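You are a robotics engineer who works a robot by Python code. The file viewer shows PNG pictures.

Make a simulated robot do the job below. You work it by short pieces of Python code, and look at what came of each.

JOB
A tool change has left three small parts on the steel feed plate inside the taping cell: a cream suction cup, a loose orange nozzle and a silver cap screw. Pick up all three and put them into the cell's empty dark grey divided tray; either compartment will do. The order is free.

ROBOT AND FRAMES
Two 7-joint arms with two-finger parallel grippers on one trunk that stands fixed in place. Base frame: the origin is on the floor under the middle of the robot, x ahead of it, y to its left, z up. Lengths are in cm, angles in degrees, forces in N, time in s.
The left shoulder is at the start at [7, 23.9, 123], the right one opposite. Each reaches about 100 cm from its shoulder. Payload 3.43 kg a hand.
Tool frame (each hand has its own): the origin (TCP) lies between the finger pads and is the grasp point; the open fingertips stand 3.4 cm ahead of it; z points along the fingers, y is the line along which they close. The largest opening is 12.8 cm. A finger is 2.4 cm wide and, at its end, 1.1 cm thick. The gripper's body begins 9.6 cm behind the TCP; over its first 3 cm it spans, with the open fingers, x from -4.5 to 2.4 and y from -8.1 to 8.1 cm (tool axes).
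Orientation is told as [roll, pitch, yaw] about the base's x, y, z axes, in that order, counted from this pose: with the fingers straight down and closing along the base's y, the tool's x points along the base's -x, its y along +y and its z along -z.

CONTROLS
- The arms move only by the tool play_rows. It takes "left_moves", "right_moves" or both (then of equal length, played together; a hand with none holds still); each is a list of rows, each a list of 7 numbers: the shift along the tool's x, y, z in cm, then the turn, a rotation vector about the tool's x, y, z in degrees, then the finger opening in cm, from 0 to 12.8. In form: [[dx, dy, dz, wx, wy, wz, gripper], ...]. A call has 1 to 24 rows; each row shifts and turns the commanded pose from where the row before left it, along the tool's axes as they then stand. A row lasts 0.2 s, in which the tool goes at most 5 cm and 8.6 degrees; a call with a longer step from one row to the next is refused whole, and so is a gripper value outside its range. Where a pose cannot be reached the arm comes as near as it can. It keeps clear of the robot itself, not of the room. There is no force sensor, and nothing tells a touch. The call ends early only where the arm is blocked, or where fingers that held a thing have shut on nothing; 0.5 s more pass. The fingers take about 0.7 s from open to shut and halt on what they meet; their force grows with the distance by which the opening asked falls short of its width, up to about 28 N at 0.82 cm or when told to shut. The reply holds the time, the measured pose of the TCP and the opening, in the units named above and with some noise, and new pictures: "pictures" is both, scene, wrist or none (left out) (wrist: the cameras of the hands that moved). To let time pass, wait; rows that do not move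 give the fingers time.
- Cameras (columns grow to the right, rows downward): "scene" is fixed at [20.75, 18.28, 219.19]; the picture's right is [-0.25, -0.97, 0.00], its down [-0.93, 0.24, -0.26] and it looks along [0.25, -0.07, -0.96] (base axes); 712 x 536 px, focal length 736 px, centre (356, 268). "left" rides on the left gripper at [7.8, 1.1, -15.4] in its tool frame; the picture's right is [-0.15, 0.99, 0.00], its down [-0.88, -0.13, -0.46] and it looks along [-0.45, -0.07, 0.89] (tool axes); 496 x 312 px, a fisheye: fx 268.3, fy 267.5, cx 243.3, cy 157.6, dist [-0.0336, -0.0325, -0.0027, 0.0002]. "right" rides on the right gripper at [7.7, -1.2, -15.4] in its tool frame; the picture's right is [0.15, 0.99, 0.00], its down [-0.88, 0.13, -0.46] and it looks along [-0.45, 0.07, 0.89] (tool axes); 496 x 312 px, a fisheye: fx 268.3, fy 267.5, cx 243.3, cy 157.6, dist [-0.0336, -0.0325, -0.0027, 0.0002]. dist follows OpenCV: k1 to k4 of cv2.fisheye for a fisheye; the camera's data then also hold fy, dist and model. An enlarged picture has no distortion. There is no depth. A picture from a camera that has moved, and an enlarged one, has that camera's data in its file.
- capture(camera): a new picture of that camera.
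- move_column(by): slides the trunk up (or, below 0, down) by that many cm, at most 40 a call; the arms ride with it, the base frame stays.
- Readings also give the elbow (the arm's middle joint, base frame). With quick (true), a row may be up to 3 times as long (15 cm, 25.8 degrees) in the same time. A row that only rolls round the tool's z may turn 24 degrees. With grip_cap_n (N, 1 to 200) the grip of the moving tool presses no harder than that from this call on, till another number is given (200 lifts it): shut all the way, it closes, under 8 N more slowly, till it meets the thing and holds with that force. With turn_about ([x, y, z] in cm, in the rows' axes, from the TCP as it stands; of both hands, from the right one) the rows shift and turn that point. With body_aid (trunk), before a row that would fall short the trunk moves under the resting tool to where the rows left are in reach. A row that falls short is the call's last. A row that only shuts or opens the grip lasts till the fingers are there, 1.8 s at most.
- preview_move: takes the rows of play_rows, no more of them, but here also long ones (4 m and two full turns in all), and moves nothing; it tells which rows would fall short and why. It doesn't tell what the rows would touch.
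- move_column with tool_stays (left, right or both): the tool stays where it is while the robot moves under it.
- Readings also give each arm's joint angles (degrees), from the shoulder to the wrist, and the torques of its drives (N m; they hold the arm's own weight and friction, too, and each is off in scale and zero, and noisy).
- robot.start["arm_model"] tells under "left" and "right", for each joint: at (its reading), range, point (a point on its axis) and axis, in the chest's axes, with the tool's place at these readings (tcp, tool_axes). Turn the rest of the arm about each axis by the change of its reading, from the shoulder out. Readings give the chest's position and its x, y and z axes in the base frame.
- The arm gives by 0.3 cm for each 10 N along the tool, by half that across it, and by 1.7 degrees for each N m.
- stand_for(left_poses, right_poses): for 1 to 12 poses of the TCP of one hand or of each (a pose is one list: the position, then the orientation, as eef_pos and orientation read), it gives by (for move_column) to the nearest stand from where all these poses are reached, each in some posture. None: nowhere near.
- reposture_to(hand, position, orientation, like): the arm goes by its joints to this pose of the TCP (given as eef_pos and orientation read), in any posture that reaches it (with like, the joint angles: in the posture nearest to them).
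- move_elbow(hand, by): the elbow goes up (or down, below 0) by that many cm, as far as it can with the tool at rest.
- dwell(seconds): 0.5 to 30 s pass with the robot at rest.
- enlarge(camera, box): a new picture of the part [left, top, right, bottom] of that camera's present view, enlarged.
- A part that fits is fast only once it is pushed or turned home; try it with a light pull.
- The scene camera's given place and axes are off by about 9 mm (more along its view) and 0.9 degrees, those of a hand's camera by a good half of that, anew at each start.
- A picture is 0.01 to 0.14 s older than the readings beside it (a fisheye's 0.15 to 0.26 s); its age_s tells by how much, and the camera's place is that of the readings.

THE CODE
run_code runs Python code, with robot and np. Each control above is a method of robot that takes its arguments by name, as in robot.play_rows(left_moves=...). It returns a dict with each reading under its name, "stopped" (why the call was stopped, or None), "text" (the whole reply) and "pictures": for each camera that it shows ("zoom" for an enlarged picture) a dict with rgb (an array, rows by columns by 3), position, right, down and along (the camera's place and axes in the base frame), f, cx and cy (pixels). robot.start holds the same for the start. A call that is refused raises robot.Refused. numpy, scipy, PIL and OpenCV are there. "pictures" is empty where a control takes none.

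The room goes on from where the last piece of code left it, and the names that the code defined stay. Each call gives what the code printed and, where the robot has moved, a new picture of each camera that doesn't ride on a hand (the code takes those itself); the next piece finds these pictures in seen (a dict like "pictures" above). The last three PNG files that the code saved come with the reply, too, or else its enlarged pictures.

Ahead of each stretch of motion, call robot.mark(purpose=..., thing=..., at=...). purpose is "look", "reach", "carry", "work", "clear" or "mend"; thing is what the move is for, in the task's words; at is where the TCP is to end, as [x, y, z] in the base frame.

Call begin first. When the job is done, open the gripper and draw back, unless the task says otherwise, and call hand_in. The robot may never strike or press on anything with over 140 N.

Request:
begin()

```text
The code runs in /workdir/runs/start0.
t: 0.0
left_eef_pos: [46.64, 23.81, 111.84]
left_orientation: [-0.1, 0.1, 0.2]
left_grip_width: 12.79
left_joint angles: [89.9, 49.2, -66.7, 126.5, -75.9, 108.4, -100.3]
left_joint torques: [29.53, 2.26, 5.83, 1.16, 0.3, 0.3, -0.05]
left_elbow: [37.21, 54.65, 124.11]
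right_eef_pos: [34.14, -11.8, 121.31]
right_orientation: [-0.1, 0.0, -0.2]
right_grip_width: 12.8
right_joint angles: [131.8, 34.4, -92.6, 134.2, -50.5, 82.1, -83.8]
right_joint torques: [14.72, -3.45, 5.11, -2.51, 0.04, -0.17, -0.06]
right_elbow: [34.95, -45.42, 147.77]
trunk travel left (down, up): [-71.0, 23.0]
chest position: [0.45, 0.02, 123.01]
chest axes: [[1.0, 0.0, -0.0035], [0.0, 1.0, -0.0005], [0.0035, 0.0005, 1.0]]
at 0 s; pictures: scene
```

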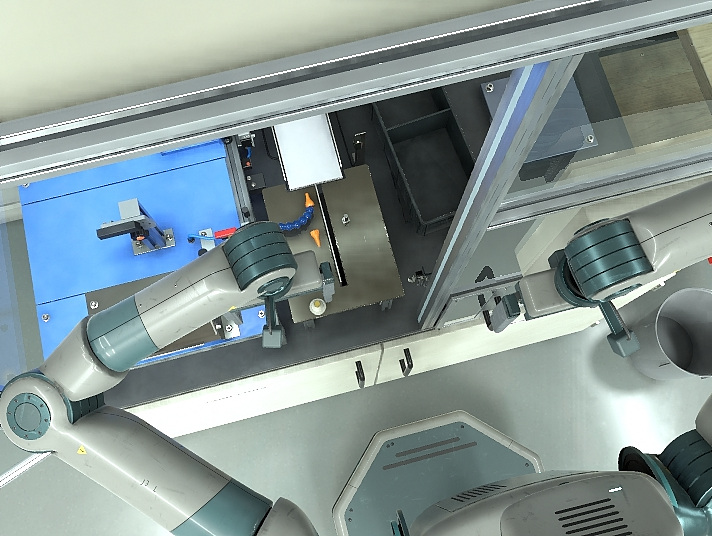

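```python
from PIL import Image
import json
print(robot.start.keys())
print(robot.start['arm_model'])
def save(p,name):
    Image.fromarray(np.asarray(p['rgb']).astype(np.uint8)).save(name)
z=robot.enlarge(camera='scene',box=[250,150,430,330]); zp=z['pictures']['zoom']; save(zp,'z1.png'); print({k:v for k,v in zp.items() if k!='rgb'}, zp['rgb'].shape)
L0=robot.capture(camera='left')['pictures']['left']; save(L0,'l0.png')
R0=robot.capture(camera='right')['pictures']['right']; save(R0,'r0.png')
print({k:v for k,v in L0.items() if k!='rgb'})
print({k:v for k,v in R0.items() if k!='rgb'})
```

```text
dict_keys(['stopped', 'text', 't', 'left_eef_pos', 'left_orientation', 'left_grip_width', 'left_joint angles', 'left_joint torques', 'left_elbow', 'right_eef_pos', 'right_orientation', 'right_grip_width', 'right_joint angles', 'right_joint torques', 'right_elbow', 'trunk travel left (down, up)', 'chest position', 'chest axes', 'pictures', 'arm_model'])
{'left': {'at': [89.86, 49.16, -66.7, 126.54, -75.9, 108.43, -100.26], 'range': [[-66.0, 170.0], [-23.0, 147.0], [-147.0, 147.0], [2.0, 144.0], [-164.0, 164.0], [-115.0, 115.0], [-172.0, 172.0]], 'point': [[6.57, 16.27, 0.07], [6.57, 23.89, 0.07], [14.98, 33.61, 0.08], [36.86, 54.33, 1.41], [41.74, 45.1, 5.6], [45.6, 23.74, 12.87], [45.63, 23.74, 7.37]], 'axis': [[0.0, -1.0, -0.0005], [-0.001, -0.0005, 1.0], [-0.654, -0.7565, -0.001], [0.3002, -0.2582, -0.9183], [-0.1686, 0.9332, -0.3175], [0.9837, 0.1796, 0.0057], [-0.0059, 0.0004, 1.0]], 'slides': [False, False, False, False, False, False, False], 'tcp': [45.73, 23.73, -10.73], 'tool_axes': [[-1.0, -0.0014, -0.0059], [-0.0014, 1.0, -0.0004], [0.0059, -0.0004, -1.0]]}, 'right': {'at': [131.76, 34.42, -92.62, 134.16, -50.5, 82.08, -83.85], 'range': [[-66.0, 170.0], [-23.0, 147.0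], [-147.0, 147.0], [2.0, 144.0], [-164.0, 164.0], [-115.0, 115.0], [-172.0, 172.0]], 'point': [[6.57, -16.39, 0.05], [6.57, -24.0, 0.05], [14.46, -31.27, 7.13], [34.32, -45.54, 24.78], [35.66, -34.38, 25.38], [33.28, -11.84, 22.24], [33.31, -11.83, 16.74]], 'axis': [[0.0, -1.0, -0.0005], [0.6686, 0.0004, -0.7436], [0.6134, -0.5656, 0.5512], [-0.6487, 0.0373, 0.7602], [-0.1042, 0.985, -0.1373], [-0.9943, -0.1061, -0.0066], [0.0065, 0.0012, -1.0]], 'slides': [False, False, False, False, False, False, False], 'tcp': [33.43, -11.81, -1.36], 'tool_axes': [[-1.0, 0.0011, -0.0065], [0.0011, 1.0, 0.0012], [0.0065, 0.0012, -1.0]]}}
{'position': array([ 20.75,  18.28, 219.19]), 'right': array([-0.2477, -0.9688,  0.    ]), 'down': array([-0.9348,  0.239 , -0.2625]), 'along': array([ 0.2544, -0.065 , -0.9649]), 'f': 2192.6, 'cx': 403.6, 'cy': 351.4, 'age_s': 0.085} (536, 712, 3)
{'position': array([ 38.84,  24.98, 127.27]), 'right': array([ 0.1455,  0.9893, -0.0024]), 'down': array([ 0.8815, -0.1285,  0.4543]), 'along': array([ 0.4492, -0.0682, -0.8908]), 'f': 268.3, 'cx': 243.3, 'cy': 157.6, 'fy': 267.5, 'dist': array([-0.0336, -0.0325, -0.0027,  0.0002]), 'model': 'fisheye', 'age_s': 0.201}
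{'position': array([ 26.51, -12.86, 136.71]), 'right': array([-1.452e-01,  9.894e-01,  2.000e-04]), 'down': array([0.8817, 0.1293, 0.4539]), 'along': array([ 0.449 ,  0.0661, -0.8911]), 'f': 268.3, 'cx': 243.3, 'cy': 157.6, 'fy': 267.5, 'dist': array([-0.0336, -0.0325, -0.0027,  0.0002]), 'model': 'fisheye', 'age_s': 0.184}
at 0 s; pictures: z1.png, l0.png, r0.png
```

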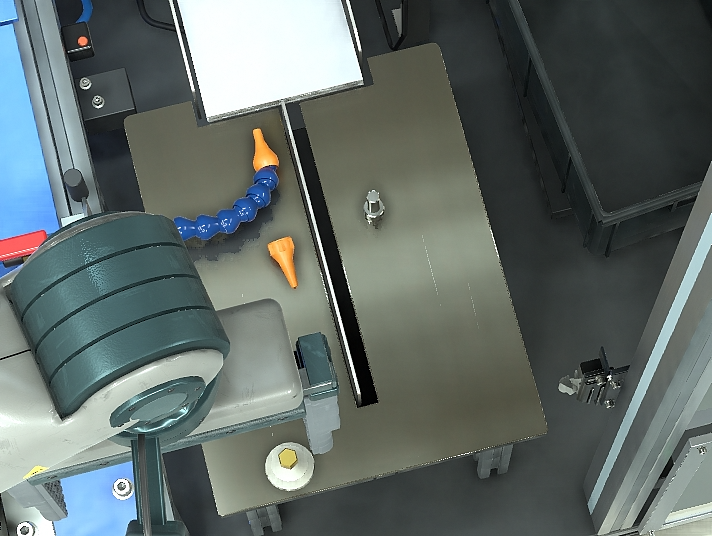

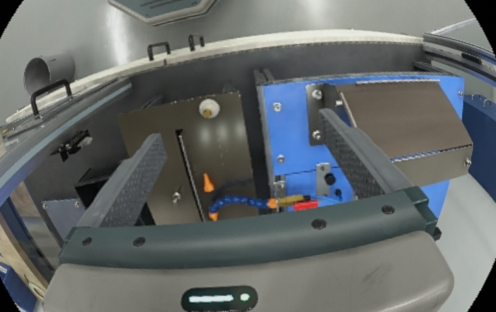

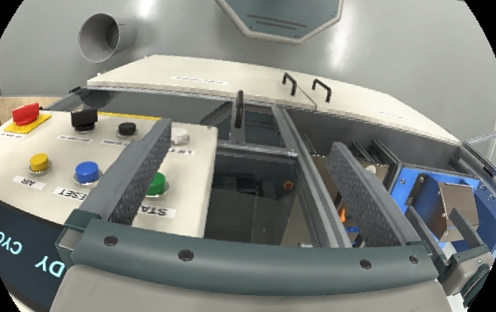

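```python
import cv2
def meta(p): return {k:v for k,v in p.items() if k!='rgb'}
def zoom(cam,box,name):
    p=robot.enlarge(camera=cam,box=box)['pictures']['zoom']; save(p,name); print(name,meta(p),p['rgb'].shape); return p
S0=robot.capture(camera='scene')['pictures']['scene']
Image.fromarray(S0['rgb']).resize((1424,1072),Image.LANCZOS).save('s0.png')
zl1=zoom('left',[100,60,300,240],'zl1.png')
zs2=zoom('scene',[340,60,560,260],'zs2.png')
```

```text
zl1.png {'position': array([ 38.84,  24.98, 127.27]), 'right': array([ 0.1455,  0.9893, -0.0024]), 'down': array([ 0.8815, -0.1285,  0.4543]), 'along': array([ 0.4492, -0.0682, -0.8908]), 'f': 571.3, 'cx': 366.4, 'cy': 269.4, 'age_s': 0.201} (496, 496, 3)
zs2.png {'position': array([ 20.75,  18.28, 219.19]), 'right': array([-0.2477, -0.9688,  0.    ]), 'down': array([-0.9348,  0.239 , -0.2625]), 'along': array([ 0.2544, -0.065 , -0.9649]), 'f': 1973.3, 'cx': 104.1, 'cy': 557.4, 'age_s': 0.085} (536, 712, 3)
at 0 s; pictures: s0.png, zl1.png, zs2.png
```

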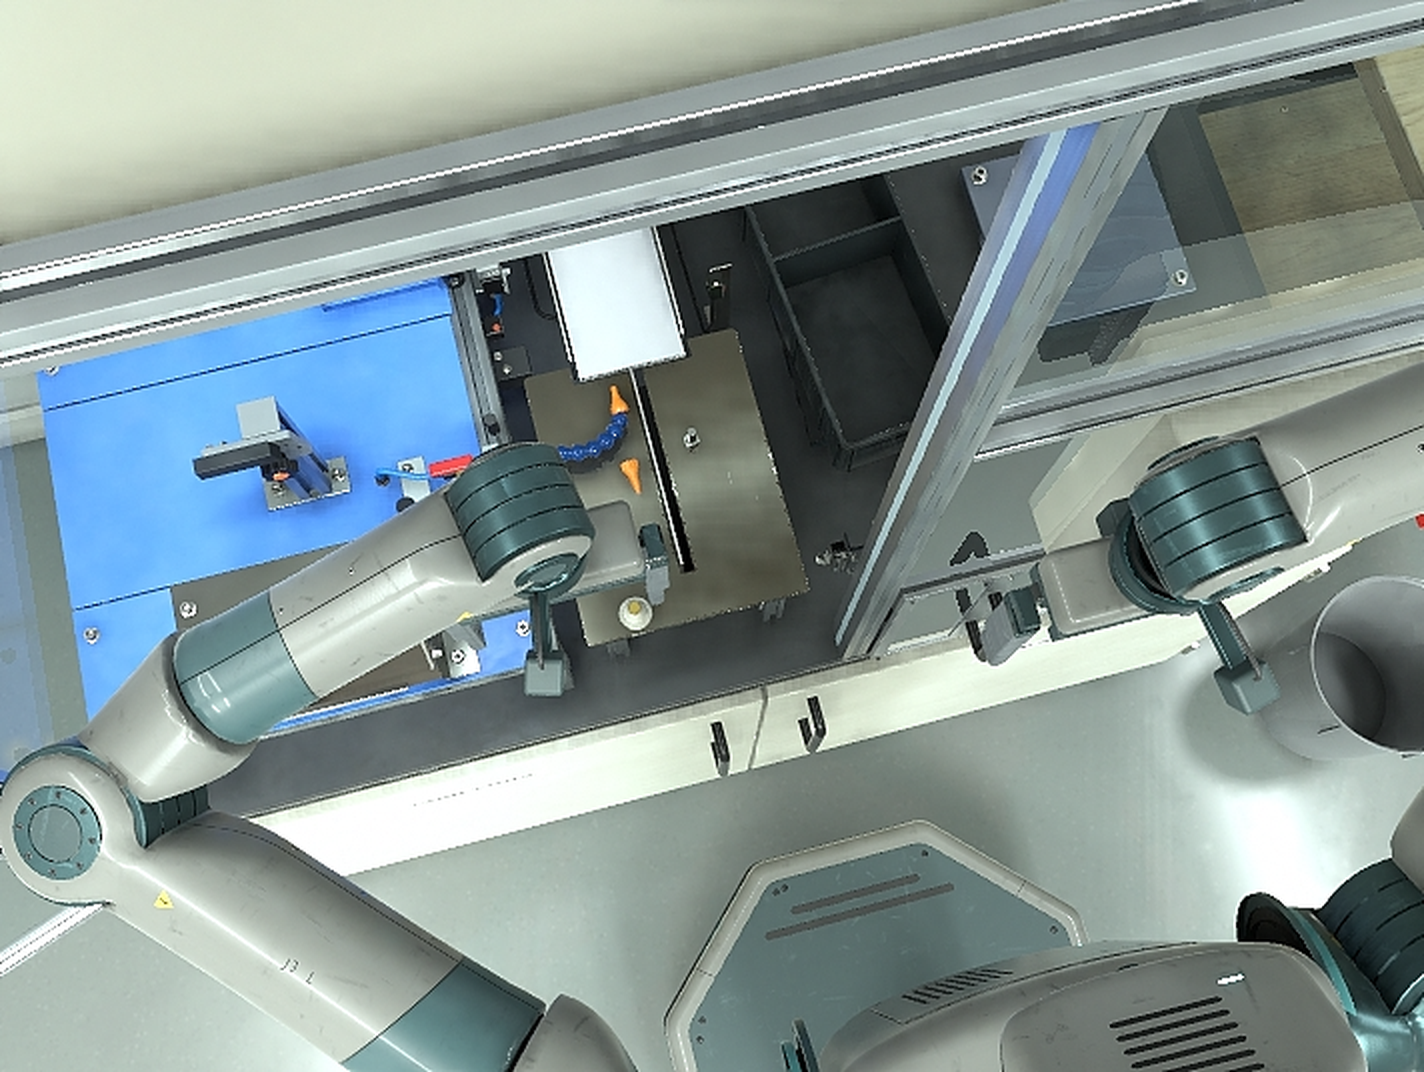

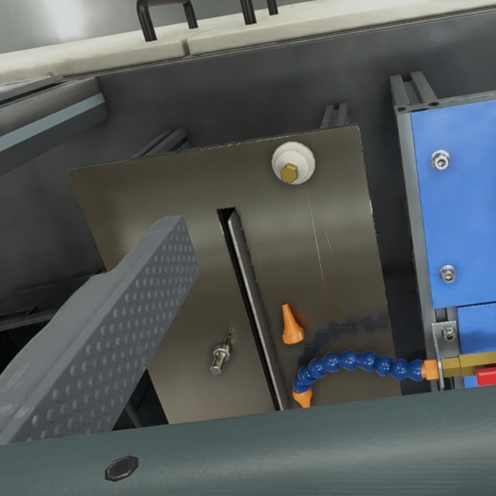

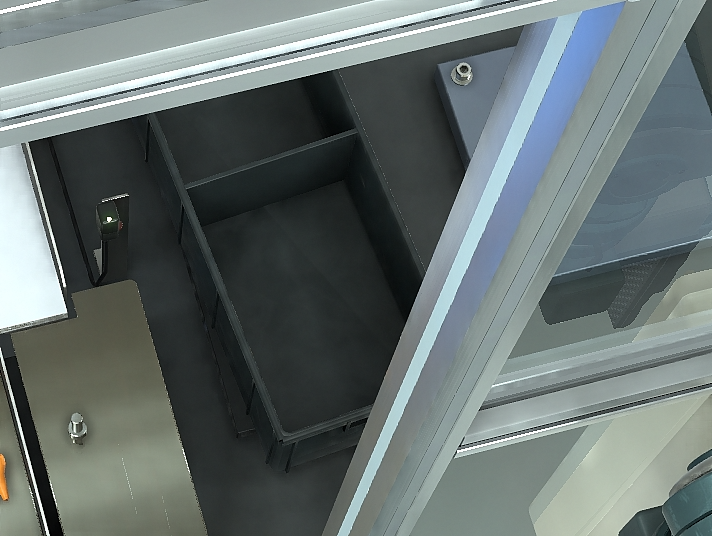

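```python
def ray(p,u,v):
    if p.get('model')=='fisheye':
        K=np.array([[p['f'],0,p['cx']],[0,p['fy'],p['cy']],[0,0,1]])
        x,y=cv2.fisheye.undistortPoints(np.array([[[u,v]]],float),K,np.array(p['dist'],float))[0,0]
    else:
        x=(u-p['cx'])/p['f']; y=(v-p['cy'])/p['f']
    d=np.array(p['along'])+x*np.array(p['right'])+y*np.array(p['down'])
    return np.array(p['position'],float),d/np.linalg.norm(d)
def tri(*obs):
    A=np.zeros((3,3));b=np.zeros(3);rs=[ray(*o) for o in obs]
    for o,d in rs:
        M=np.eye(3)-np.outer(d,d);A+=M;b+=M@o
    X=np.linalg.solve(A,b)
    return X.round(2),[round(float(np.linalg.norm(np.cross(X-o,d))),2) for o,d in rs]
def onz(p,u,v,z):
    o,d=ray(p,u,v); return (o+d*(z-o[2])/d[2]).round(2)
def proj(p,X):
    d=np.array(X,float)-p['position']; c=np.array([d@p['right'],d@p['down'],d@p['along']])
    if p.get('model')=='fisheye':
        K=np.array([[p['f'],0,p['cx']],[0,p['fy'],p['cy']],[0,0,1]])
        return cv2.fisheye.distortPoints((c[:2]/c[2]).reshape(1,1,2),K,np.array(p['dist'],float))[0,0]
    return np.array([p['cx']+p['f']*c[0]/c[2],p['cy']+p['f']*c[1]/c[2]])
for n,a,b in [('plateNL',(219,516),(358,126)),('plateNR',(547,433),(69,170)),('slot',(368,405),(226,208)),('hex',(288,458),(289,174)),('noztip',(295,287),(285,305)),('nozbase',(280,241),(294,340)),('screw',(373,207),(220,357))]:
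    print(n,tri((zp,*a),(zl1,*b)))
za=zoom('scene',[292,185,362,255],'za.png')
zb=zoom('left',[155,160,235,230],'zb.png')
zc=zoom('left',[180,80,240,140],'zc.png')
```

```text
plateNL (array([48.37, 22.92, 85.69]), [0.19, 0.19])
plateNR (array([47.96,  2.19, 87.93]), [0.18, 0.18])
slot (array([52.6 , 12.33, 87.2 ]), [0.16, 0.16])
hex (array([50.09, 17.92, 89.3 ]), [0.16, 0.16])
noztip (array([61.24, 14.95, 87.37]), [0.03, 0.03])
nozbase (array([64.17, 15.17, 88.13]), [0.02, 0.02])
screw (array([64.69,  8.95, 88.62]), [0.09, 0.09])
za.png {'position': array([ 20.75,  18.28, 219.19]), 'right': array([-0.2477, -0.9688,  0.    ]), 'down': array([-0.9348,  0.239 , -0.2625]), 'along': array([ 0.2544, -0.065 , -0.9649]), 'f': 5638.1, 'cx': 578.1, 'cy': 635.5, 'age_s': 0.085} (536, 712, 3)
zb.png {'position': array([ 38.84,  24.98, 127.27]), 'right': array([ 0.1455,  0.9893, -0.0024]), 'down': array([ 0.8815, -0.1285,  0.4543]), 'along': array([ 0.4492, -0.0682, -0.8908]), 'f': 1536.9, 'cx': 543.0, 'cy': 17.8, 'age_s': 0.201} (496, 496, 3)
zc.png {'position': array([ 38.84,  24.98, 127.27]), 'right': array([ 0.1455,  0.9893, -0.0024]), 'down': array([ 0.8815, -0.1285,  0.4543]), 'along': array([ 0.4492, -0.0682, -0.8908]), 'f': 1850.3, 'cx': 489.5, 'cy': 592.1, 'age_s': 0.201} (496, 496, 3)
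at 0 s; pictures: za.png, zb.png, zc.png
```

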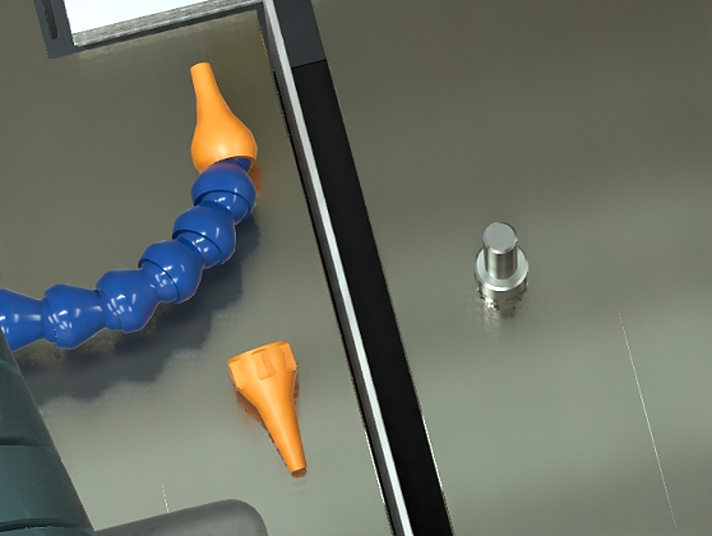

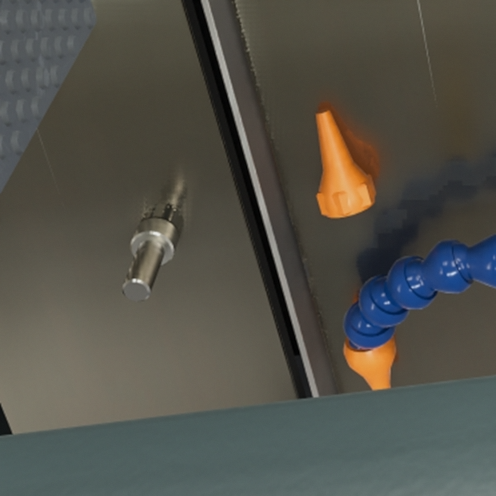

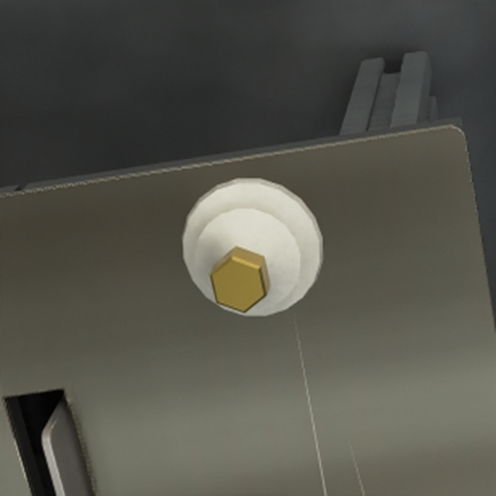

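```python
for z in (76,78,80,82):
    print(z,'post base',onz(S0,420,322,z),onz(S0,432,328,z),'deck edge',onz(S0,380,342,z),onz(S0,130,410,z),'tray bottom',onz(zs2,268,465,z))
print('post base tri',tri((S0,419,320),(zl1,108,117)))
print('door gap',tri((S0,382,343),(zl1,186,57)))
for z in (84,86,88,90,92):
    print(z,'tray rim',onz(zs2,280,440,z),onz(zs2,186,187,z),onz(zs2,357,130,z))
for z in (76,78,80,82):
    print(z,'tray floor',onz(zs2,346,180,z))
for z in (150,160,170,180,190): print(z,'top',onz(S0,515,70,z),onz(S0,580,55,z),onz(S0,10,183,z))
zr1=zoom('right',[200,70,440,260],'zr1.png')
zl2=zoom('left',[0,40,180,240],'zl2.png')
zr2=zoom('right',[310,130,410,240],'zr2.png')
```

```text
76 post base [44.66 -0.88 76.  ] [42.91 -2.85 76.  ] deck edge [42.76  7.8  76.  ] [41.92 57.54 76.  ] tray bottom [62.48 -5.27 76.  ]
78 post base [44.32 -0.61 78.  ] [42.6  -2.55 78.  ] deck edge [42.45  7.95 78.  ] [41.63 56.99 78.  ] tray bottom [61.89 -4.94 78.  ]
80 post base [43.99 -0.34 80.  ] [42.29 -2.26 80.  ] deck edge [42.15  8.09 80.  ] [41.33 56.45 80.  ] tray bottom [61.31 -4.61 80.  ]
82 post base [ 4.365e+01 -8.000e-02  8.200e+01] [41.98 -1.96 82.  ] deck edge [41.84  8.24 82.  ] [41.03 55.9  82.  ] tray bottom [60.73 -4.28 82.  ]
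post base tri (array([46.42, -1.43, 71.63]), [0.58, 0.58])
door gap (array([43.07,  7.14, 70.76]), [0.21, 0.21])
84 tray rim [61.76 -5.3  84.  ] [82.7  -3.88 84.  ] [ 84.04 -17.59  84.  ]
86 tray rim [61.15 -4.95 86.  ] [81.78 -3.55 86.  ] [ 83.11 -17.06  86.  ]
88 tray rim [60.54 -4.6  88.  ] [80.87 -3.22 88.  ] [ 82.17 -16.53  88.  ]
90 tray rim [59.94 -4.25 90.  ] [79.95 -2.89 90.  ] [ 81.23 -16.    90.  ]
92 tray rim [59.33 -3.91 92.  ] [79.03 -2.57 92.  ] [ 80.3  -15.47  92.  ]
76 tray floor [ 83.81 -17.64  76.  ]
78 tray floor [ 82.93 -17.14  78.  ]
80 tray floor [ 82.05 -16.64  80.  ]
82 tray floor [ 81.17 -16.14  82.  ]
150 top [ 55.74  -7.91 150.  ] [ 55.73 -15.1  150.  ] [ 56.19  45.13 150.  ]
160 top [ 50.68  -4.12 160.  ] [ 50.68 -10.28 160.  ] [ 51.07  41.25 160.  ]
170 top [ 45.63  -0.34 170.  ] [ 45.62  -5.45 170.  ] [ 45.95  37.37 170.  ]
180 top [ 40.57   3.45 180.  ] [ 40.56  -0.63 180.  ] [ 40.82  33.49 180.  ]
190 top [ 35.51   7.23 190.  ] [ 35.51   4.2  190.  ] [ 35.7   29.61 190.  ]
zr1.png {'position': array([ 26.51, -12.86, 136.71]), 'right': array([-1.452e-01,  9.894e-01,  2.000e-04]), 'down': array([0.8817, 0.1293, 0.4539]), 'along': array([ 0.449 ,  0.0661, -0.8911]), 'f': 408.6, 'cx': 70.4, 'cy': 229.1, 'age_s': 0.184} (496, 496, 3)
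zl2.png {'position': array([ 38.84,  24.98, 127.27]), 'right': array([ 0.1455,  0.9893, -0.0024]), 'down': array([ 0.8815, -0.1285,  0.4543]), 'along': array([ 0.4492, -0.0682, -0.8908]), 'f': 310.3, 'cx': 570.7, 'cy': 301.7, 'age_s': 0.201} (496, 496, 3)
zr2.png {'position': array([ 26.51, -12.86, 136.71]), 'right': array([-1.452e-01,  9.894e-01,  2.000e-04]), 'down': array([0.8817, 0.1293, 0.4539]), 'along': array([ 0.449 ,  0.0661, -0.8911]), 'f': 958.7, 'cx': -245.2, 'cy': 122.8, 'age_s': 0.184} (496, 496, 3)
at 0 s; pictures: zr1.png, zl2.png, zr2.png
```

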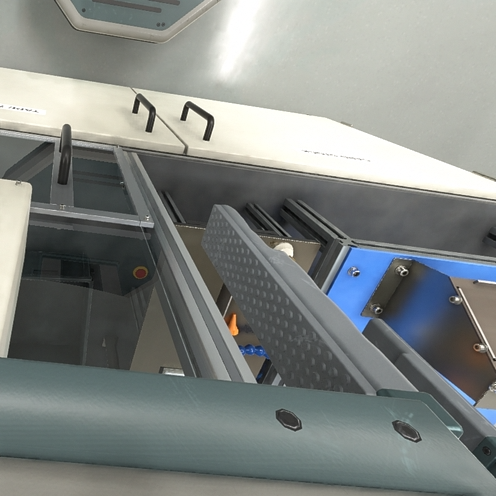

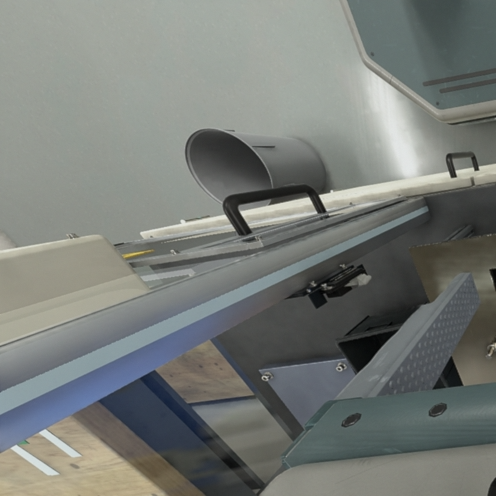

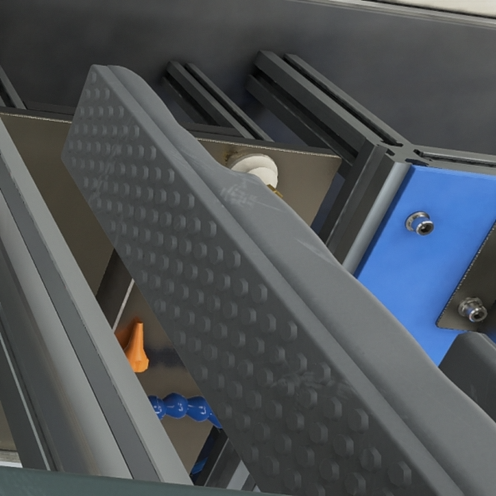

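```python
for n,obs in [('plateNL',[(zr2,339,154),(zc,464,125),(zp,219,516)]),('noztip',[(zr2,139,322),(zb,323,112),(za,299,472)]),('bluescrew',[(zr2,425,227),(zl1,440,161),(zp,122,486)])]:
    print(n,tri(*obs),tri(obs[0],obs[1]),tri(obs[0],obs[2]),tri(obs[1],obs[2]))
zl3=zoom('left',[220,60,400,230],'zl3.png')
zs3=zoom('scene',[80,120,300,300],'zs3.png')
zs4=zoom('scene',[370,170,480,330],'zs4.png')
```

```text
plateNL (array([47.37, 23.  , 89.97]), [0.11, 0.24, 0.35]) (array([47.25, 23.13, 89.88]), [0.06, 0.06]) (array([47.41, 22.87, 90.17]), [0.22, 0.22]) (array([48.47, 22.94, 85.1 ]), [0.21, 0.21])
noztip (array([59.95, 15.42, 90.26]), [0.23, 0.4, 0.51]) (array([59.7 , 15.61, 90.33]), [0.18, 0.18]) (array([59.88, 15.23, 90.82]), [0.3, 0.3]) (array([61.16, 14.95, 87.42]), [0.04, 0.04])
bluescrew (array([50.01, 27.95, 92.14]), [0.05, 0.35, 0.38]) (array([49.78, 27.95, 92.21]), [0.15, 0.15]) (array([50.17, 27.94, 92.19]), [0.21, 0.21]) (array([52.6 , 28.7 , 82.58]), [0.1, 0.1])
zl3.png {'position': array([ 38.84,  24.98, 127.27]), 'right': array([ 0.1455,  0.9893, -0.0024]), 'down': array([ 0.8815, -0.1285,  0.4543]), 'along': array([ 0.4492, -0.0682, -0.8908]), 'f': 608.5, 'cx': 55.5, 'cy': 286.7, 'age_s': 0.201} (496, 496, 3)
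zs3.png {'position': array([ 20.75,  18.28, 219.19]), 'right': array([-0.2477, -0.9688,  0.    ]), 'down': array([-0.9348,  0.239 , -0.2625]), 'along': array([ 0.2544, -0.065 , -0.9649]), 'f': 2192.6, 'cx': 850.3, 'cy': 440.7, 'age_s': 0.085} (536, 712, 3)
zs4.png {'position': array([ 20.75,  18.28, 219.19]), 'right': array([-0.2477, -0.9688,  0.    ]), 'down': array([-0.9348,  0.239 , -0.2625]), 'along': array([ 0.2544, -0.065 , -0.9649]), 'f': 2466.7, 'cx': 124.8, 'cy': 328.3, 'age_s': 0.085} (536, 712, 3)
at 0 s; pictures: zl3.png, zs3.png, zs4.png
```

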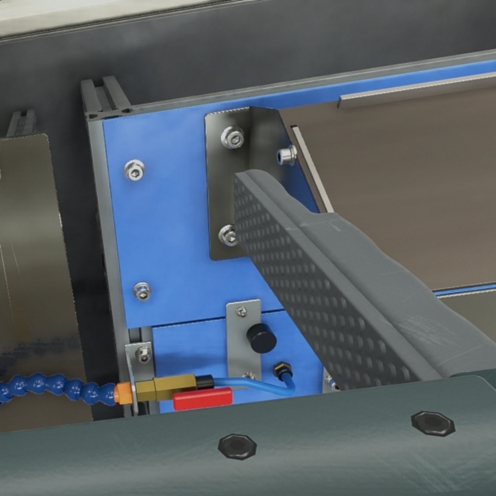

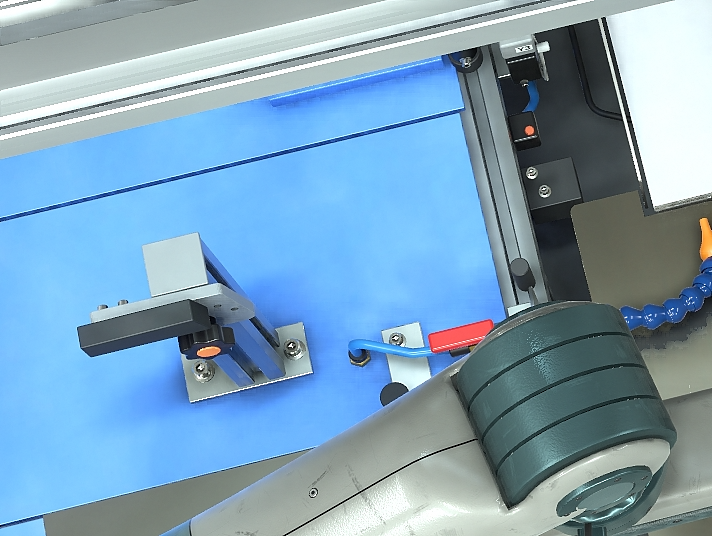

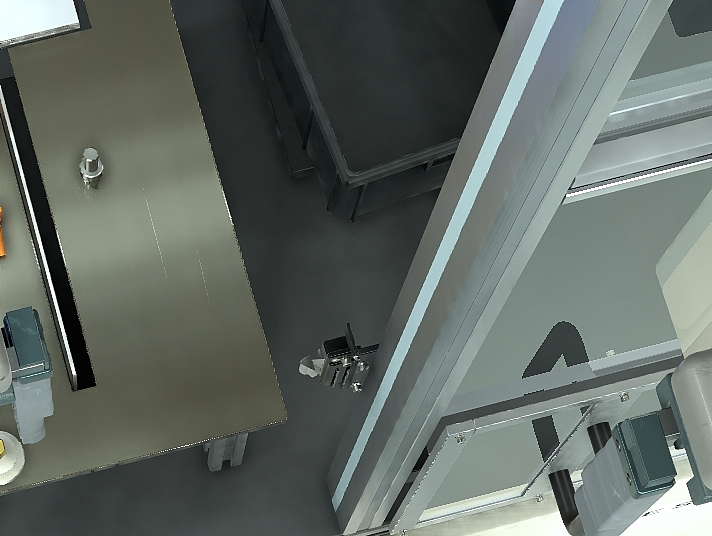

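```python
from scipy.spatial.transform import Rotation as Rot
print('leg',tri((zr2,262,51),(zl1,391,76)),tri((zr2,293,54),(zl1,420,72)),tri((zr2,171,61),(zc,362,58)),tri((zr2,197,63),(zc,426,52)))
print('switch tip',tri((zs4,308,368),(zl2,365,278)))
print('door gap',tri((S0,382,343),(zl1,186,57),(zr1,187,154)))
print('post base',tri((zs4,335,510),(zl2,428,210)))
R0m=np.diag([-1.,1,-1])
def ori2R(o): return Rot.from_euler('xyz',o,degrees=True).as_matrix()@R0m
def R2ori(R): return Rot.from_matrix(R@R0m.T).as_euler('xyz',degrees=True)
AM=robot.start['arm_model']['left']
def fk(q,st):
    pts=np.array(AM['point'],float);ax=np.array(AM['axis'],float)
    R=np.eye(3);t=np.zeros(3);out=[]
    for i in range(7):
        out.append(R@pts[i]+t)
        Ri=Rot.from_rotvec(ax[i]/np.linalg.norm(ax[i])*np.radians(q[i]-AM['at'][i])).as_matrix()
        t=R@(pts[i]-Ri@pts[i])+t;R=R@Ri
    tcp=R@np.array(AM['tcp'])+t;TR=R@np.array(AM['tool_axes']).T
    C=np.array(st['chest axes']).T;c=np.array(st['chest position'])
    return np.array(out)@C.T+c,C@tcp+c,C@TR
st=robot.start
print(fk(st['left_joint angles'],st))
def row(p0,Ra,p1,Rb,g):
    return list(Ra.T@(np.array(p1)-p0))+list(Rot.from_matrix(Ra.T@Rb).as_rotvec(degrees=True))+[g]
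p0=np.array(st['left_eef_pos']);Ra=ori2R(st['left_orientation'])
r=robot.preview_move(left_moves=[row(p0,Ra,[66,-10,100],ori2R([0,0,0]),3),[0,0,18,0,0,0,3]])
print(r)
```

```text
leg (array([46.81, 25.84, 75.01]), [0.12, 0.12]) (array([46.91, 28.43, 74.46]), [0.1, 0.1]) (array([48.44, 19.86, 74.97]), [0.15, 0.15]) (array([48.42, 21.67, 75.01]), [0.04, 0.04])
switch tip (array([48.44,  1.46, 96.85]), [0.2, 0.2])
door gap (array([42.6 ,  7.85, 73.8 ]), [0.58, 0.31, 0.35])
post base (array([45.36, -1.14, 72.12]), [0.04, 0.04])
(array([[  7.020245  ,  16.290035  , 123.04887   ],
       [  7.02024766,  23.910035  , 123.04505999],
       [ 15.42350966,  33.63590892, 123.02664853],
       [ 37.29282039,  54.37184491, 124.28501265],
       [ 42.19768021,  45.15136595, 128.46698517],
       [ 46.10797017,  23.80172173, 135.74057402],
       [ 46.12209265,  23.7950221 , 130.24048004]]), array([ 46.16985264,  23.76298067, 112.14017928]), array([[-1.00001789, -0.00204102,  0.00301371],
       [-0.00204529,  0.99999779, -0.00161752],
       [-0.00301097, -0.0016154 , -1.00001789]]))
{'stopped': None, 'text': 'every row is in reach', 'every row is in reach': '', 'pictures': {}}
at 0 s; pictures: scene
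```

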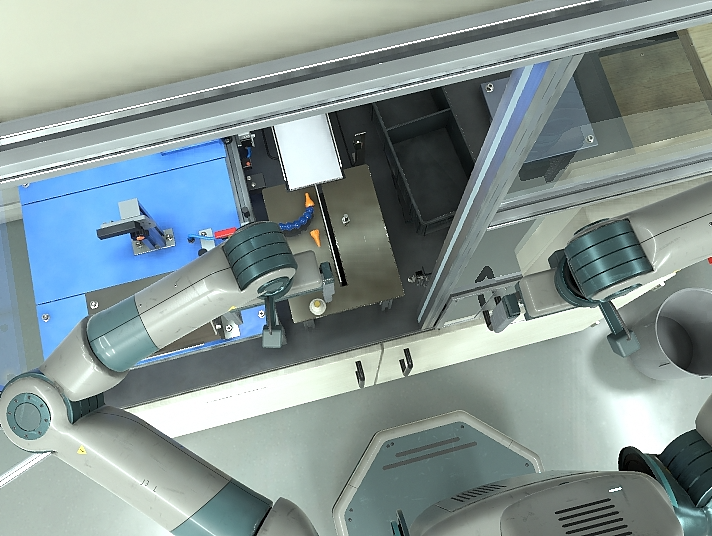

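```python
print('cup',onz(zc,253,247,90.2),onz(zp,289.5,466,90.2),onz(zc,238,283,92.5))
print('screw',onz(zb,160,220,90),onz(za,502,283,90))
print('noz',onz(zb,323,112,90.3),onz(zb,347,205,90.8),onz(za,299,472,90.3),onz(za,259,352,90.8))
print('stand',onz(zs3,250,365,91.5),onz(zs3,175,265,107),onz(zs3,80,340,108),onz(zs3,208,350,106))
for z in (131,135,139): print('body',z,onz(S0,520,285,z),onz(S0,528,317,z))
print('cam housing',onz(S0,610,335,139),onz(S0,640,345,139),onz(S0,622,356,139))
from scipy.spatial.transform import Slerp
from scipy.interpolate import CubicSpline
def pose(st): return np.array(st['left_eef_pos'],float),ori2R(st['left_orientation'])
def plan(st,wps,g0,vmax=3.6,wmax=7.0,blend=3.0,nmin=4):
    # wps: list of (pos, ori, grip); corners are rounded, speed eases in and out
    p0,Ra=pose(st)
    P=[p0]+[np.array(w[0],float) for w in wps]
    Rs=[Ra]+[ori2R(w[1]) for w in wps]
    G=[g0]+[w[2] for w in wps]
    V=[np.r_[P[i],Rot.from_matrix(Rs[i]@Ra.T).as_rotvec(degrees=True),G[i]] for i in range(len(P))]
    D=[V[0]]
    for i in range(1,len(V)):
        if i<len(V)-1:
            la=np.linalg.norm(P[i]-P[i-1]);lb=np.linalg.norm(P[i+1]-P[i])
            b=blend[i-1] if hasattr(blend,'__len__') else blend
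            fa=min(0.5 if i>1 else 0.95,b/max(la,1e-6));fb=min(0.5 if i<len(V)-2 else 0.95,b/max(lb,1e-6))
            A=V[i]+(V[i-1]-V[i])*fa;B=V[i]+(V[i+1]-V[i])*fb
            s=D[-1]
            D+=[s+(A-s)*t for t in np.linspace(0,1,30)[1:]]
            D+=[(1-t)**2*A+2*t*(1-t)*V[i]+t*t*B for t in np.linspace(0,1,30)[1:]]
        else:
            s=D[-1];D+=[s+(V[i]-s)*t for t in np.linspace(0,1,30)[1:]]
    D=np.array(D);d=np.diff(D,axis=0)
    c=np.r_[0,np.cumsum(np.maximum(np.linalg.norm(d[:,:3],axis=1)/vmax,np.linalg.norm(d[:,3:6],axis=1)/wmax)+1e-9)]
    n=nmin
    while True:
        k=np.arange(n);w=np.minimum(1,np.minimum((k+0.8)/2.6,(n-k-0.35)/3.0))
        if w.sum()>=c[-1]: break
        n+=1
    s=np.cumsum(w)/w.sum()*c[-1]
    Q=np.array([np.interp(s,c,D[:,j]) for j in range(7)]).T
    rows=[];poses=[];pp,Rp=p0,Ra
    for q in Q:
        Rq=Rot.from_rotvec(q[3:6],degrees=True).as_matrix()@Ra
        rows.append([float(x) for x in row(pp,Rp,q[:3],Rq,float(np.clip(q[6],0,12.8)))]);poses.append((q[:3],Rq));pp,Rp=q[:3],Rq
    return rows,poses
def show(r): print(r['stopped'],r['t'],r['left_eef_pos'],r['left_orientation'],'grip',r['left_grip_width'],'elbow',r['left_elbow'],'q',r['left_joint angles'],'tau',r['left_joint torques'],'chest',r['chest position'])
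def iksim(st,poses,q=None):
    q=np.array(st['left_joint angles'] if q is None else q,float);out=[]
    for p,R in poses:
        for it in range(30):
            pts,t,TR=fk(q,st)
            e=np.r_[p-t,20*Rot.from_matrix(R@TR.T).as_rotvec()]
            if np.linalg.norm(e)<1e-2:break
            J=np.zeros((6,7))
            for j in range(7):
                qq=q.copy();qq[j]+=0.01;_,t2,T2=fk(qq,st)
                J[:,j]=np.r_[t2-t,20*Rot.from_matrix(T2@TR.T).as_rotvec()]/0.01
            q+=0.6*np.linalg.pinv(J)@e
        out.append((q.copy(),pts))
    return out
def segd(a,b,p):
    t=np.clip((p-a)@(b-a)/((b-a)@(b-a)),0,1);return np.linalg.norm(a+t*(b-a)-p)
post=np.array([46,-0.5])
for o in ([0,0,0],[-8,0,0],[0,-10,0],[-8,-8,0],[0,0,-30],[0,0,30]):
    rows,poses=plan(st,[([49.3,18.3,94],[0,0,0],5),([52,16,103],[0,0,0],5),([68,4,103],[0,0,0],5),([68,-11.5,98],o,5),([68,-11.5,79.5],o,5)],12.8)
    out=iksim(st,poses)
    print(o,out[-1][0].round(),out[-1][1][3].round(1),min(min(segd(p[3][:2],p[5][:2],post),segd(p[1][:2],p[3][:2],post)) for q,p in out), out[6][1][3].round(1))
```

```text
cup [48.96 18.49 90.2 ] [49.54 18.   90.2 ] [48.99 18.46 92.5 ]
screw [62.58 10.1  90.  ] [63.82  9.17 90.  ]
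noz [59.51 15.65 90.3 ] [62.33 15.81 90.8 ] [60.3  15.05 90.3 ] [63.3  15.29 90.8 ]
stand [68.11 43.93 91.5 ] [ 68.96  43.74 107.  ] [ 65.6   49.13 108.  ] [ 64.13  43.07 106.  ]
body 131 [ 36.89  -6.72 131.  ] [ 32.81  -6.44 131.  ]
body 135 [ 36.15  -5.59 135.  ] [ 32.26  -5.32 135.  ]
body 139 [ 35.42  -4.45 139.  ] [ 31.72  -4.2  139.  ]
cam housing [ 27.55 -12.33 139.  ] [ 25.69 -15.15 139.  ] [ 25.03 -12.82 139.  ]
[0, 0, 0] [  71.   -9.  -86.   45. -108.   81. -125.] [ 46.5  13.8 109.3] 9.62699333342657 [ 41.   49.2 116.1]
[-8, 0, 0] [  69.   -4.  -83.   52. -107.   77. -125.] [ 46.7  17.6 107.9] 12.074341460019442 [ 41.   49.2 116.1]
[0, -10, 0] [  70.   -5.  -89.   59. -118.   78. -114.] [ 46.9  17.1 108.6] 9.790915798550651 [ 41.   49.2 116.1]
[-8, -8, 0] [  68.   -1.  -85.   62. -115.   73. -117.] [ 46.8  20.1 107.3] 11.709196245311396 [ 41.   49.2 116.1]
[0, 0, -30] [  71.   -9.  -88.   45. -107.   81. -155.] [ 46.5  13.8 109.6] 9.673108632986514 [ 41.   49.2 116.1]
[0, 0, 30] [  70.   -9.  -85.   45. -110.   82.  -95.] [ 46.4  13.8 109.1] 9.57135613498978 [ 41.   49.2 116.1]
at 0 s; pictures: none, as the robot has not moved
```

```python
robot.mark(purpose='reach',thing='cream suction cup',at=[49.1,18.4,93.8])
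rows,_=plan(st,[([49.1,18.4,103],[0,0,0],6.5),([49.1,18.4,99.5],[0,0,0],5.5)],12.8,blend=3.3)
st=robot.play_rows(left_moves=rows,pictures='none');show(st)
L1=robot.capture(camera='left')['pictures']['left'];Image.fromarray(L1['rgb']).resize((992,624),Image.LANCZOS).save('l1.png')
a1=zoom('left',[120,60,320,240],'a1.png')
b1=zoom('right',[310,130,410,240],'b1.png')
```

```text
None 2.6 [49.05, 18.4, 99.65] [0.0, 0.0, 0.2] grip 5.71 elbow [40.35, 50.8, 119.52] q [83.0, 43.2, -80.0, 125.0, -91.4, 97.1, -98.7] tau [32.37, 3.63, 6.23, 4.1, 0.24, 0.36, 0.02] chest [0.43, -0.08, 122.88]
a1.png {'position': array([ 41.21,  19.52, 115.17]), 'right': array([ 1.445e-01,  9.895e-01, -8.000e-04]), 'down': array([ 0.8811, -0.1283,  0.4551]), 'along': array([ 0.4503, -0.0665, -0.8904]), 'f': 588.6, 'cx': 312.6, 'cy': 269.1, 'age_s': 0.194} (496, 496, 3)
b1.png {'position': array([ 26.53, -12.9 , 136.75]), 'right': array([-1.451e-01,  9.894e-01,  2.000e-04]), 'down': array([0.8821, 0.1292, 0.453 ]), 'along': array([ 0.4481,  0.0659, -0.8915]), 'f': 958.7, 'cx': -245.2, 'cy': 122.8, 'age_s': 0.177} (496, 496, 3)
at 3 s; pictures: scene, l1.png, a1.png, b1.png
```

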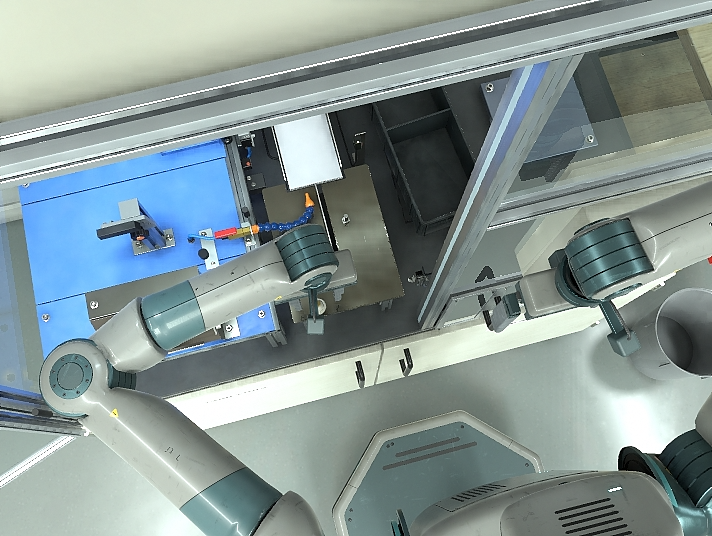

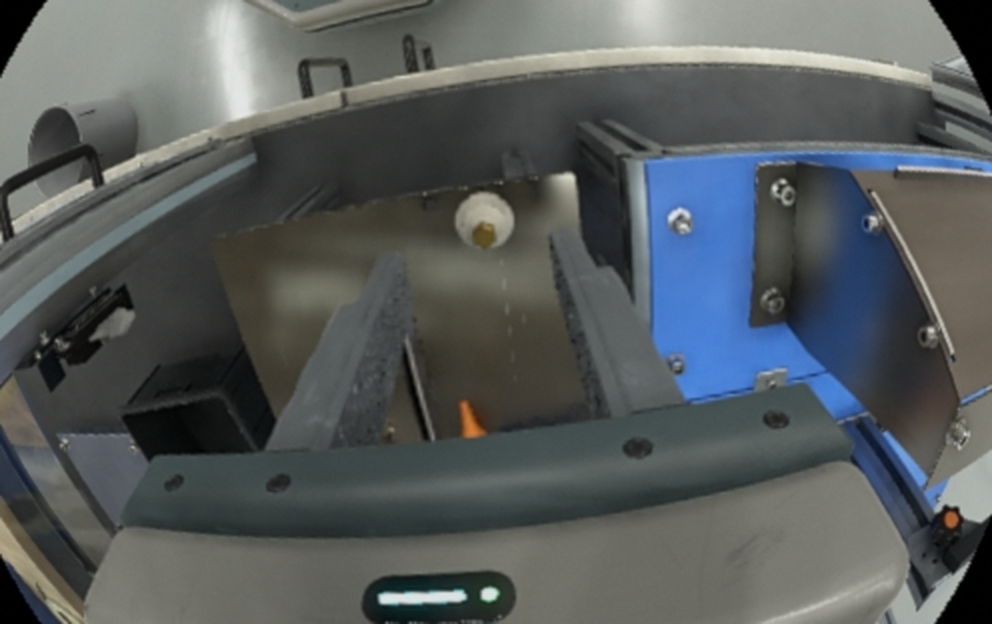

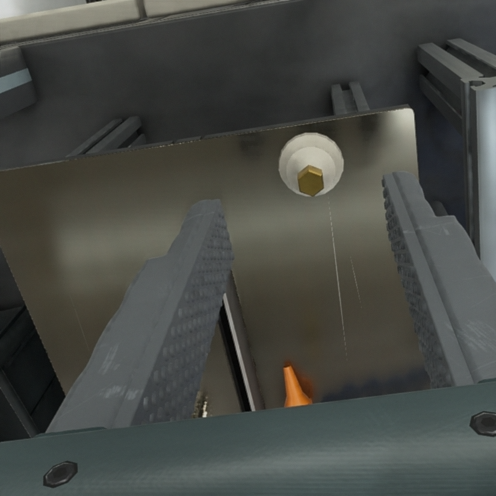

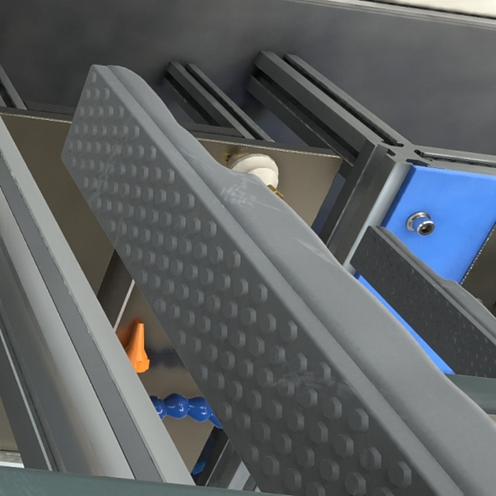

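```python
print('corner',tri((a1,412,109),(zc,464,125)),tri((a1,412,109),(zc,464,125),(zr2,339,154)))
print('cup',tri((a1,311,164),(zc,253,247)),onz(a1,311,164,90.2))
print('hex',tri((a1,310,182),(zc,238,283)))
print('noztip',tri((a1,288,365),(zb,323,112)),onz(a1,288,365,90.3))
p,R=pose(st)
for s in(-1,1):
    for x in (-0.7,0,0.7): print(s,x,proj(a1,p+R@np.array([x,s*st['left_grip_width']/2,3.4])).round(),proj(b1,p+R@np.array([x,s*st['left_grip_width']/2,3.4])).round())
a2=zoom('left',[0,120,150,260],'a2.png')
Image.fromarray((255*(a2['rgb']/255.)**0.55).astype(np.uint8)).resize((992,992),Image.LANCZOS).save('a2.png')
a3=zoom('left',[180,70,305,170],'a3.png')
s1=zoom('scene',[220,170,360,280],'s1.png')
```

```text
corner (array([47.44, 23.08, 88.52]), [0.06, 0.06]) (array([47.17, 23.02, 89.96]), [0.17, 0.12, 0.1])
cup (array([49.31, 18.23, 88.59]), [0.09, 0.09]) [48.73 18.33 90.2 ]
hex (array([49.39, 18.18, 90.86]), [0.08, 0.08])
noztip (array([60.48, 15.25, 88.48]), [0.07, 0.07]) [59.12 15.6  90.3 ]
-1 -0.7 [237. 253.] [245. 238.]
-1 0 [233. 235.] [251. 227.]
-1 0.7 [229. 217.] [256. 215.]
1 -0.7 [397. 231.] [353. 251.]
1 0 [396. 213.] [359. 240.]
1 0.7 [394. 194.] [365. 228.]
a2.png {'position': array([ 41.21,  19.52, 115.17]), 'right': array([ 1.445e-01,  9.895e-01, -8.000e-04]), 'down': array([ 0.8811, -0.1283,  0.4551]), 'along': array([ 0.4503, -0.0665, -0.8904]), 'f': 367.9, 'cx': 630.6, 'cy': 156.7, 'age_s': 0.194} (496, 496, 3)
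a3.png {'position': array([ 41.21,  19.52, 115.17]), 'right': array([ 1.445e-01,  9.895e-01, -8.000e-04]), 'down': array([ 0.8811, -0.1283,  0.4551]), 'along': array([ 0.4503, -0.0665, -0.8904]), 'f': 999.9, 'cx': 251.2, 'cy': 398.5, 'age_s': 0.194} (496, 496, 3)
s1.png {'position': array([ 20.75,  18.28, 219.19]), 'right': array([-0.2477, -0.9688,  0.    ]), 'down': array([-0.9348,  0.239 , -0.2625]), 'along': array([ 0.2544, -0.065 , -0.9649]), 'f': 3587.9, 'cx': 677.6, 'cy': 477.5, 'age_s': 0.078} (536, 712, 3)
at 3 s; pictures: a2.png, a3.png, s1.png
```

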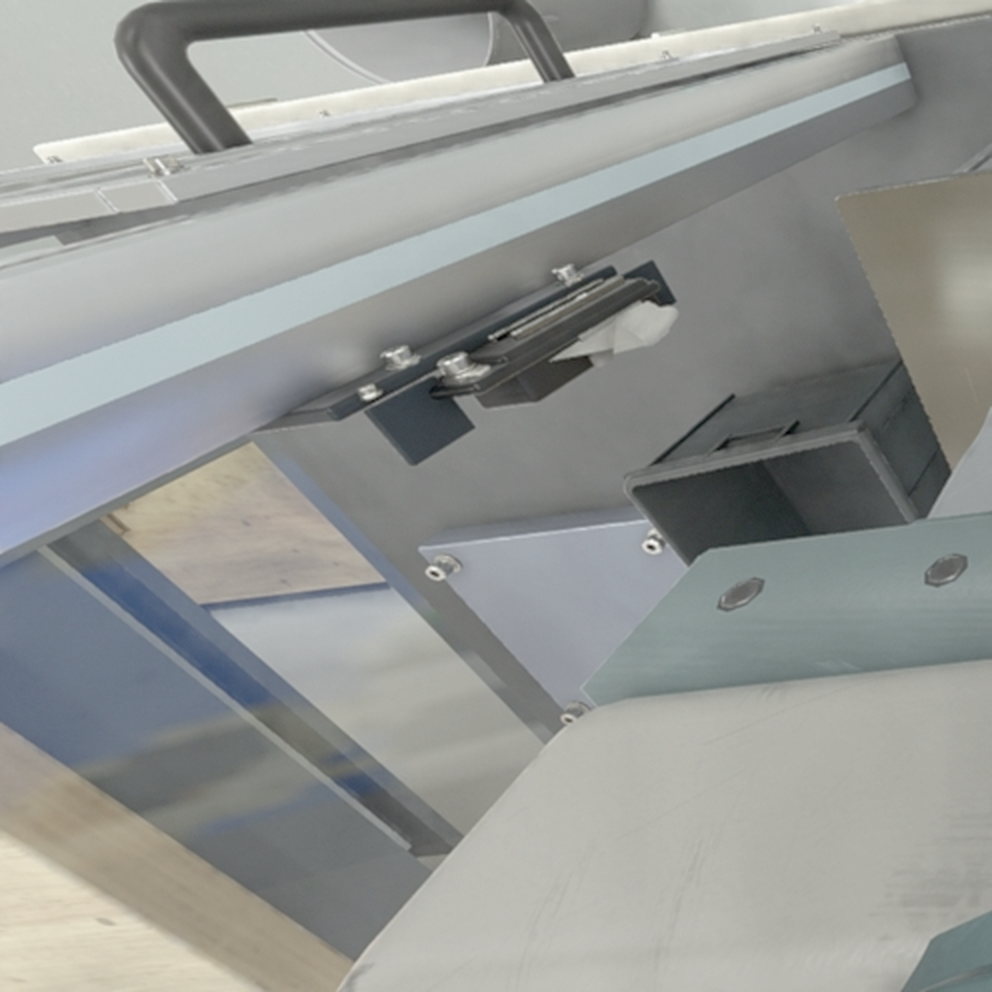

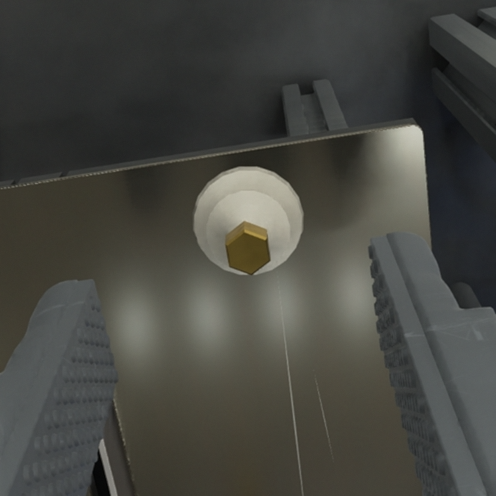

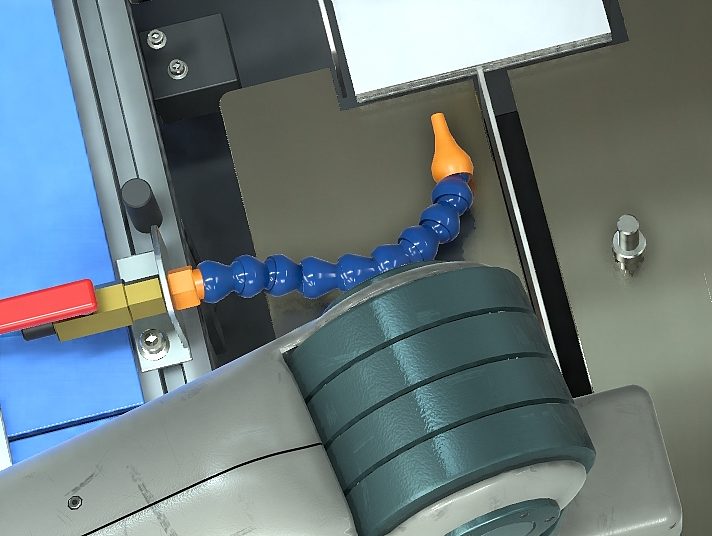

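```python
def big(p,name,g=1.0,s=2):
    h,w=p['rgb'].shape[:2]
    Image.fromarray((255*(p['rgb']/255.)**g).astype(np.uint8)).resize((w*s,h*s),Image.LANCZOS).save(name)
a4=zoom('left',[270,50,420,200],'a4.png');big(a4,'a4.png')
big(zl3,'zl3.png')
s2=zoom('scene',[200,270,340,375],'s2.png');big(s2,'s2.png')
```

```text
a4.png {'position': array([ 41.21,  19.52, 115.17]), 'right': array([ 1.445e-01,  9.895e-01, -8.000e-04]), 'down': array([ 0.8811, -0.1283,  0.4551]), 'along': array([ 0.4503, -0.0665, -0.8904]), 'f': 637.4, 'cx': -64.2, 'cy': 356.8, 'age_s': 0.194} (496, 496, 3)
s2.png {'position': array([ 20.75,  18.28, 219.19]), 'right': array([-0.2477, -0.9688,  0.    ]), 'down': array([-0.9348,  0.239 , -0.2625]), 'along': array([ 0.2544, -0.065 , -0.9649]), 'f': 3744.7, 'cx': 793.4, 'cy': -9.2, 'age_s': 0.078} (536, 712, 3)
at 3 s; pictures: a4.png, zl3.png, s2.png
```

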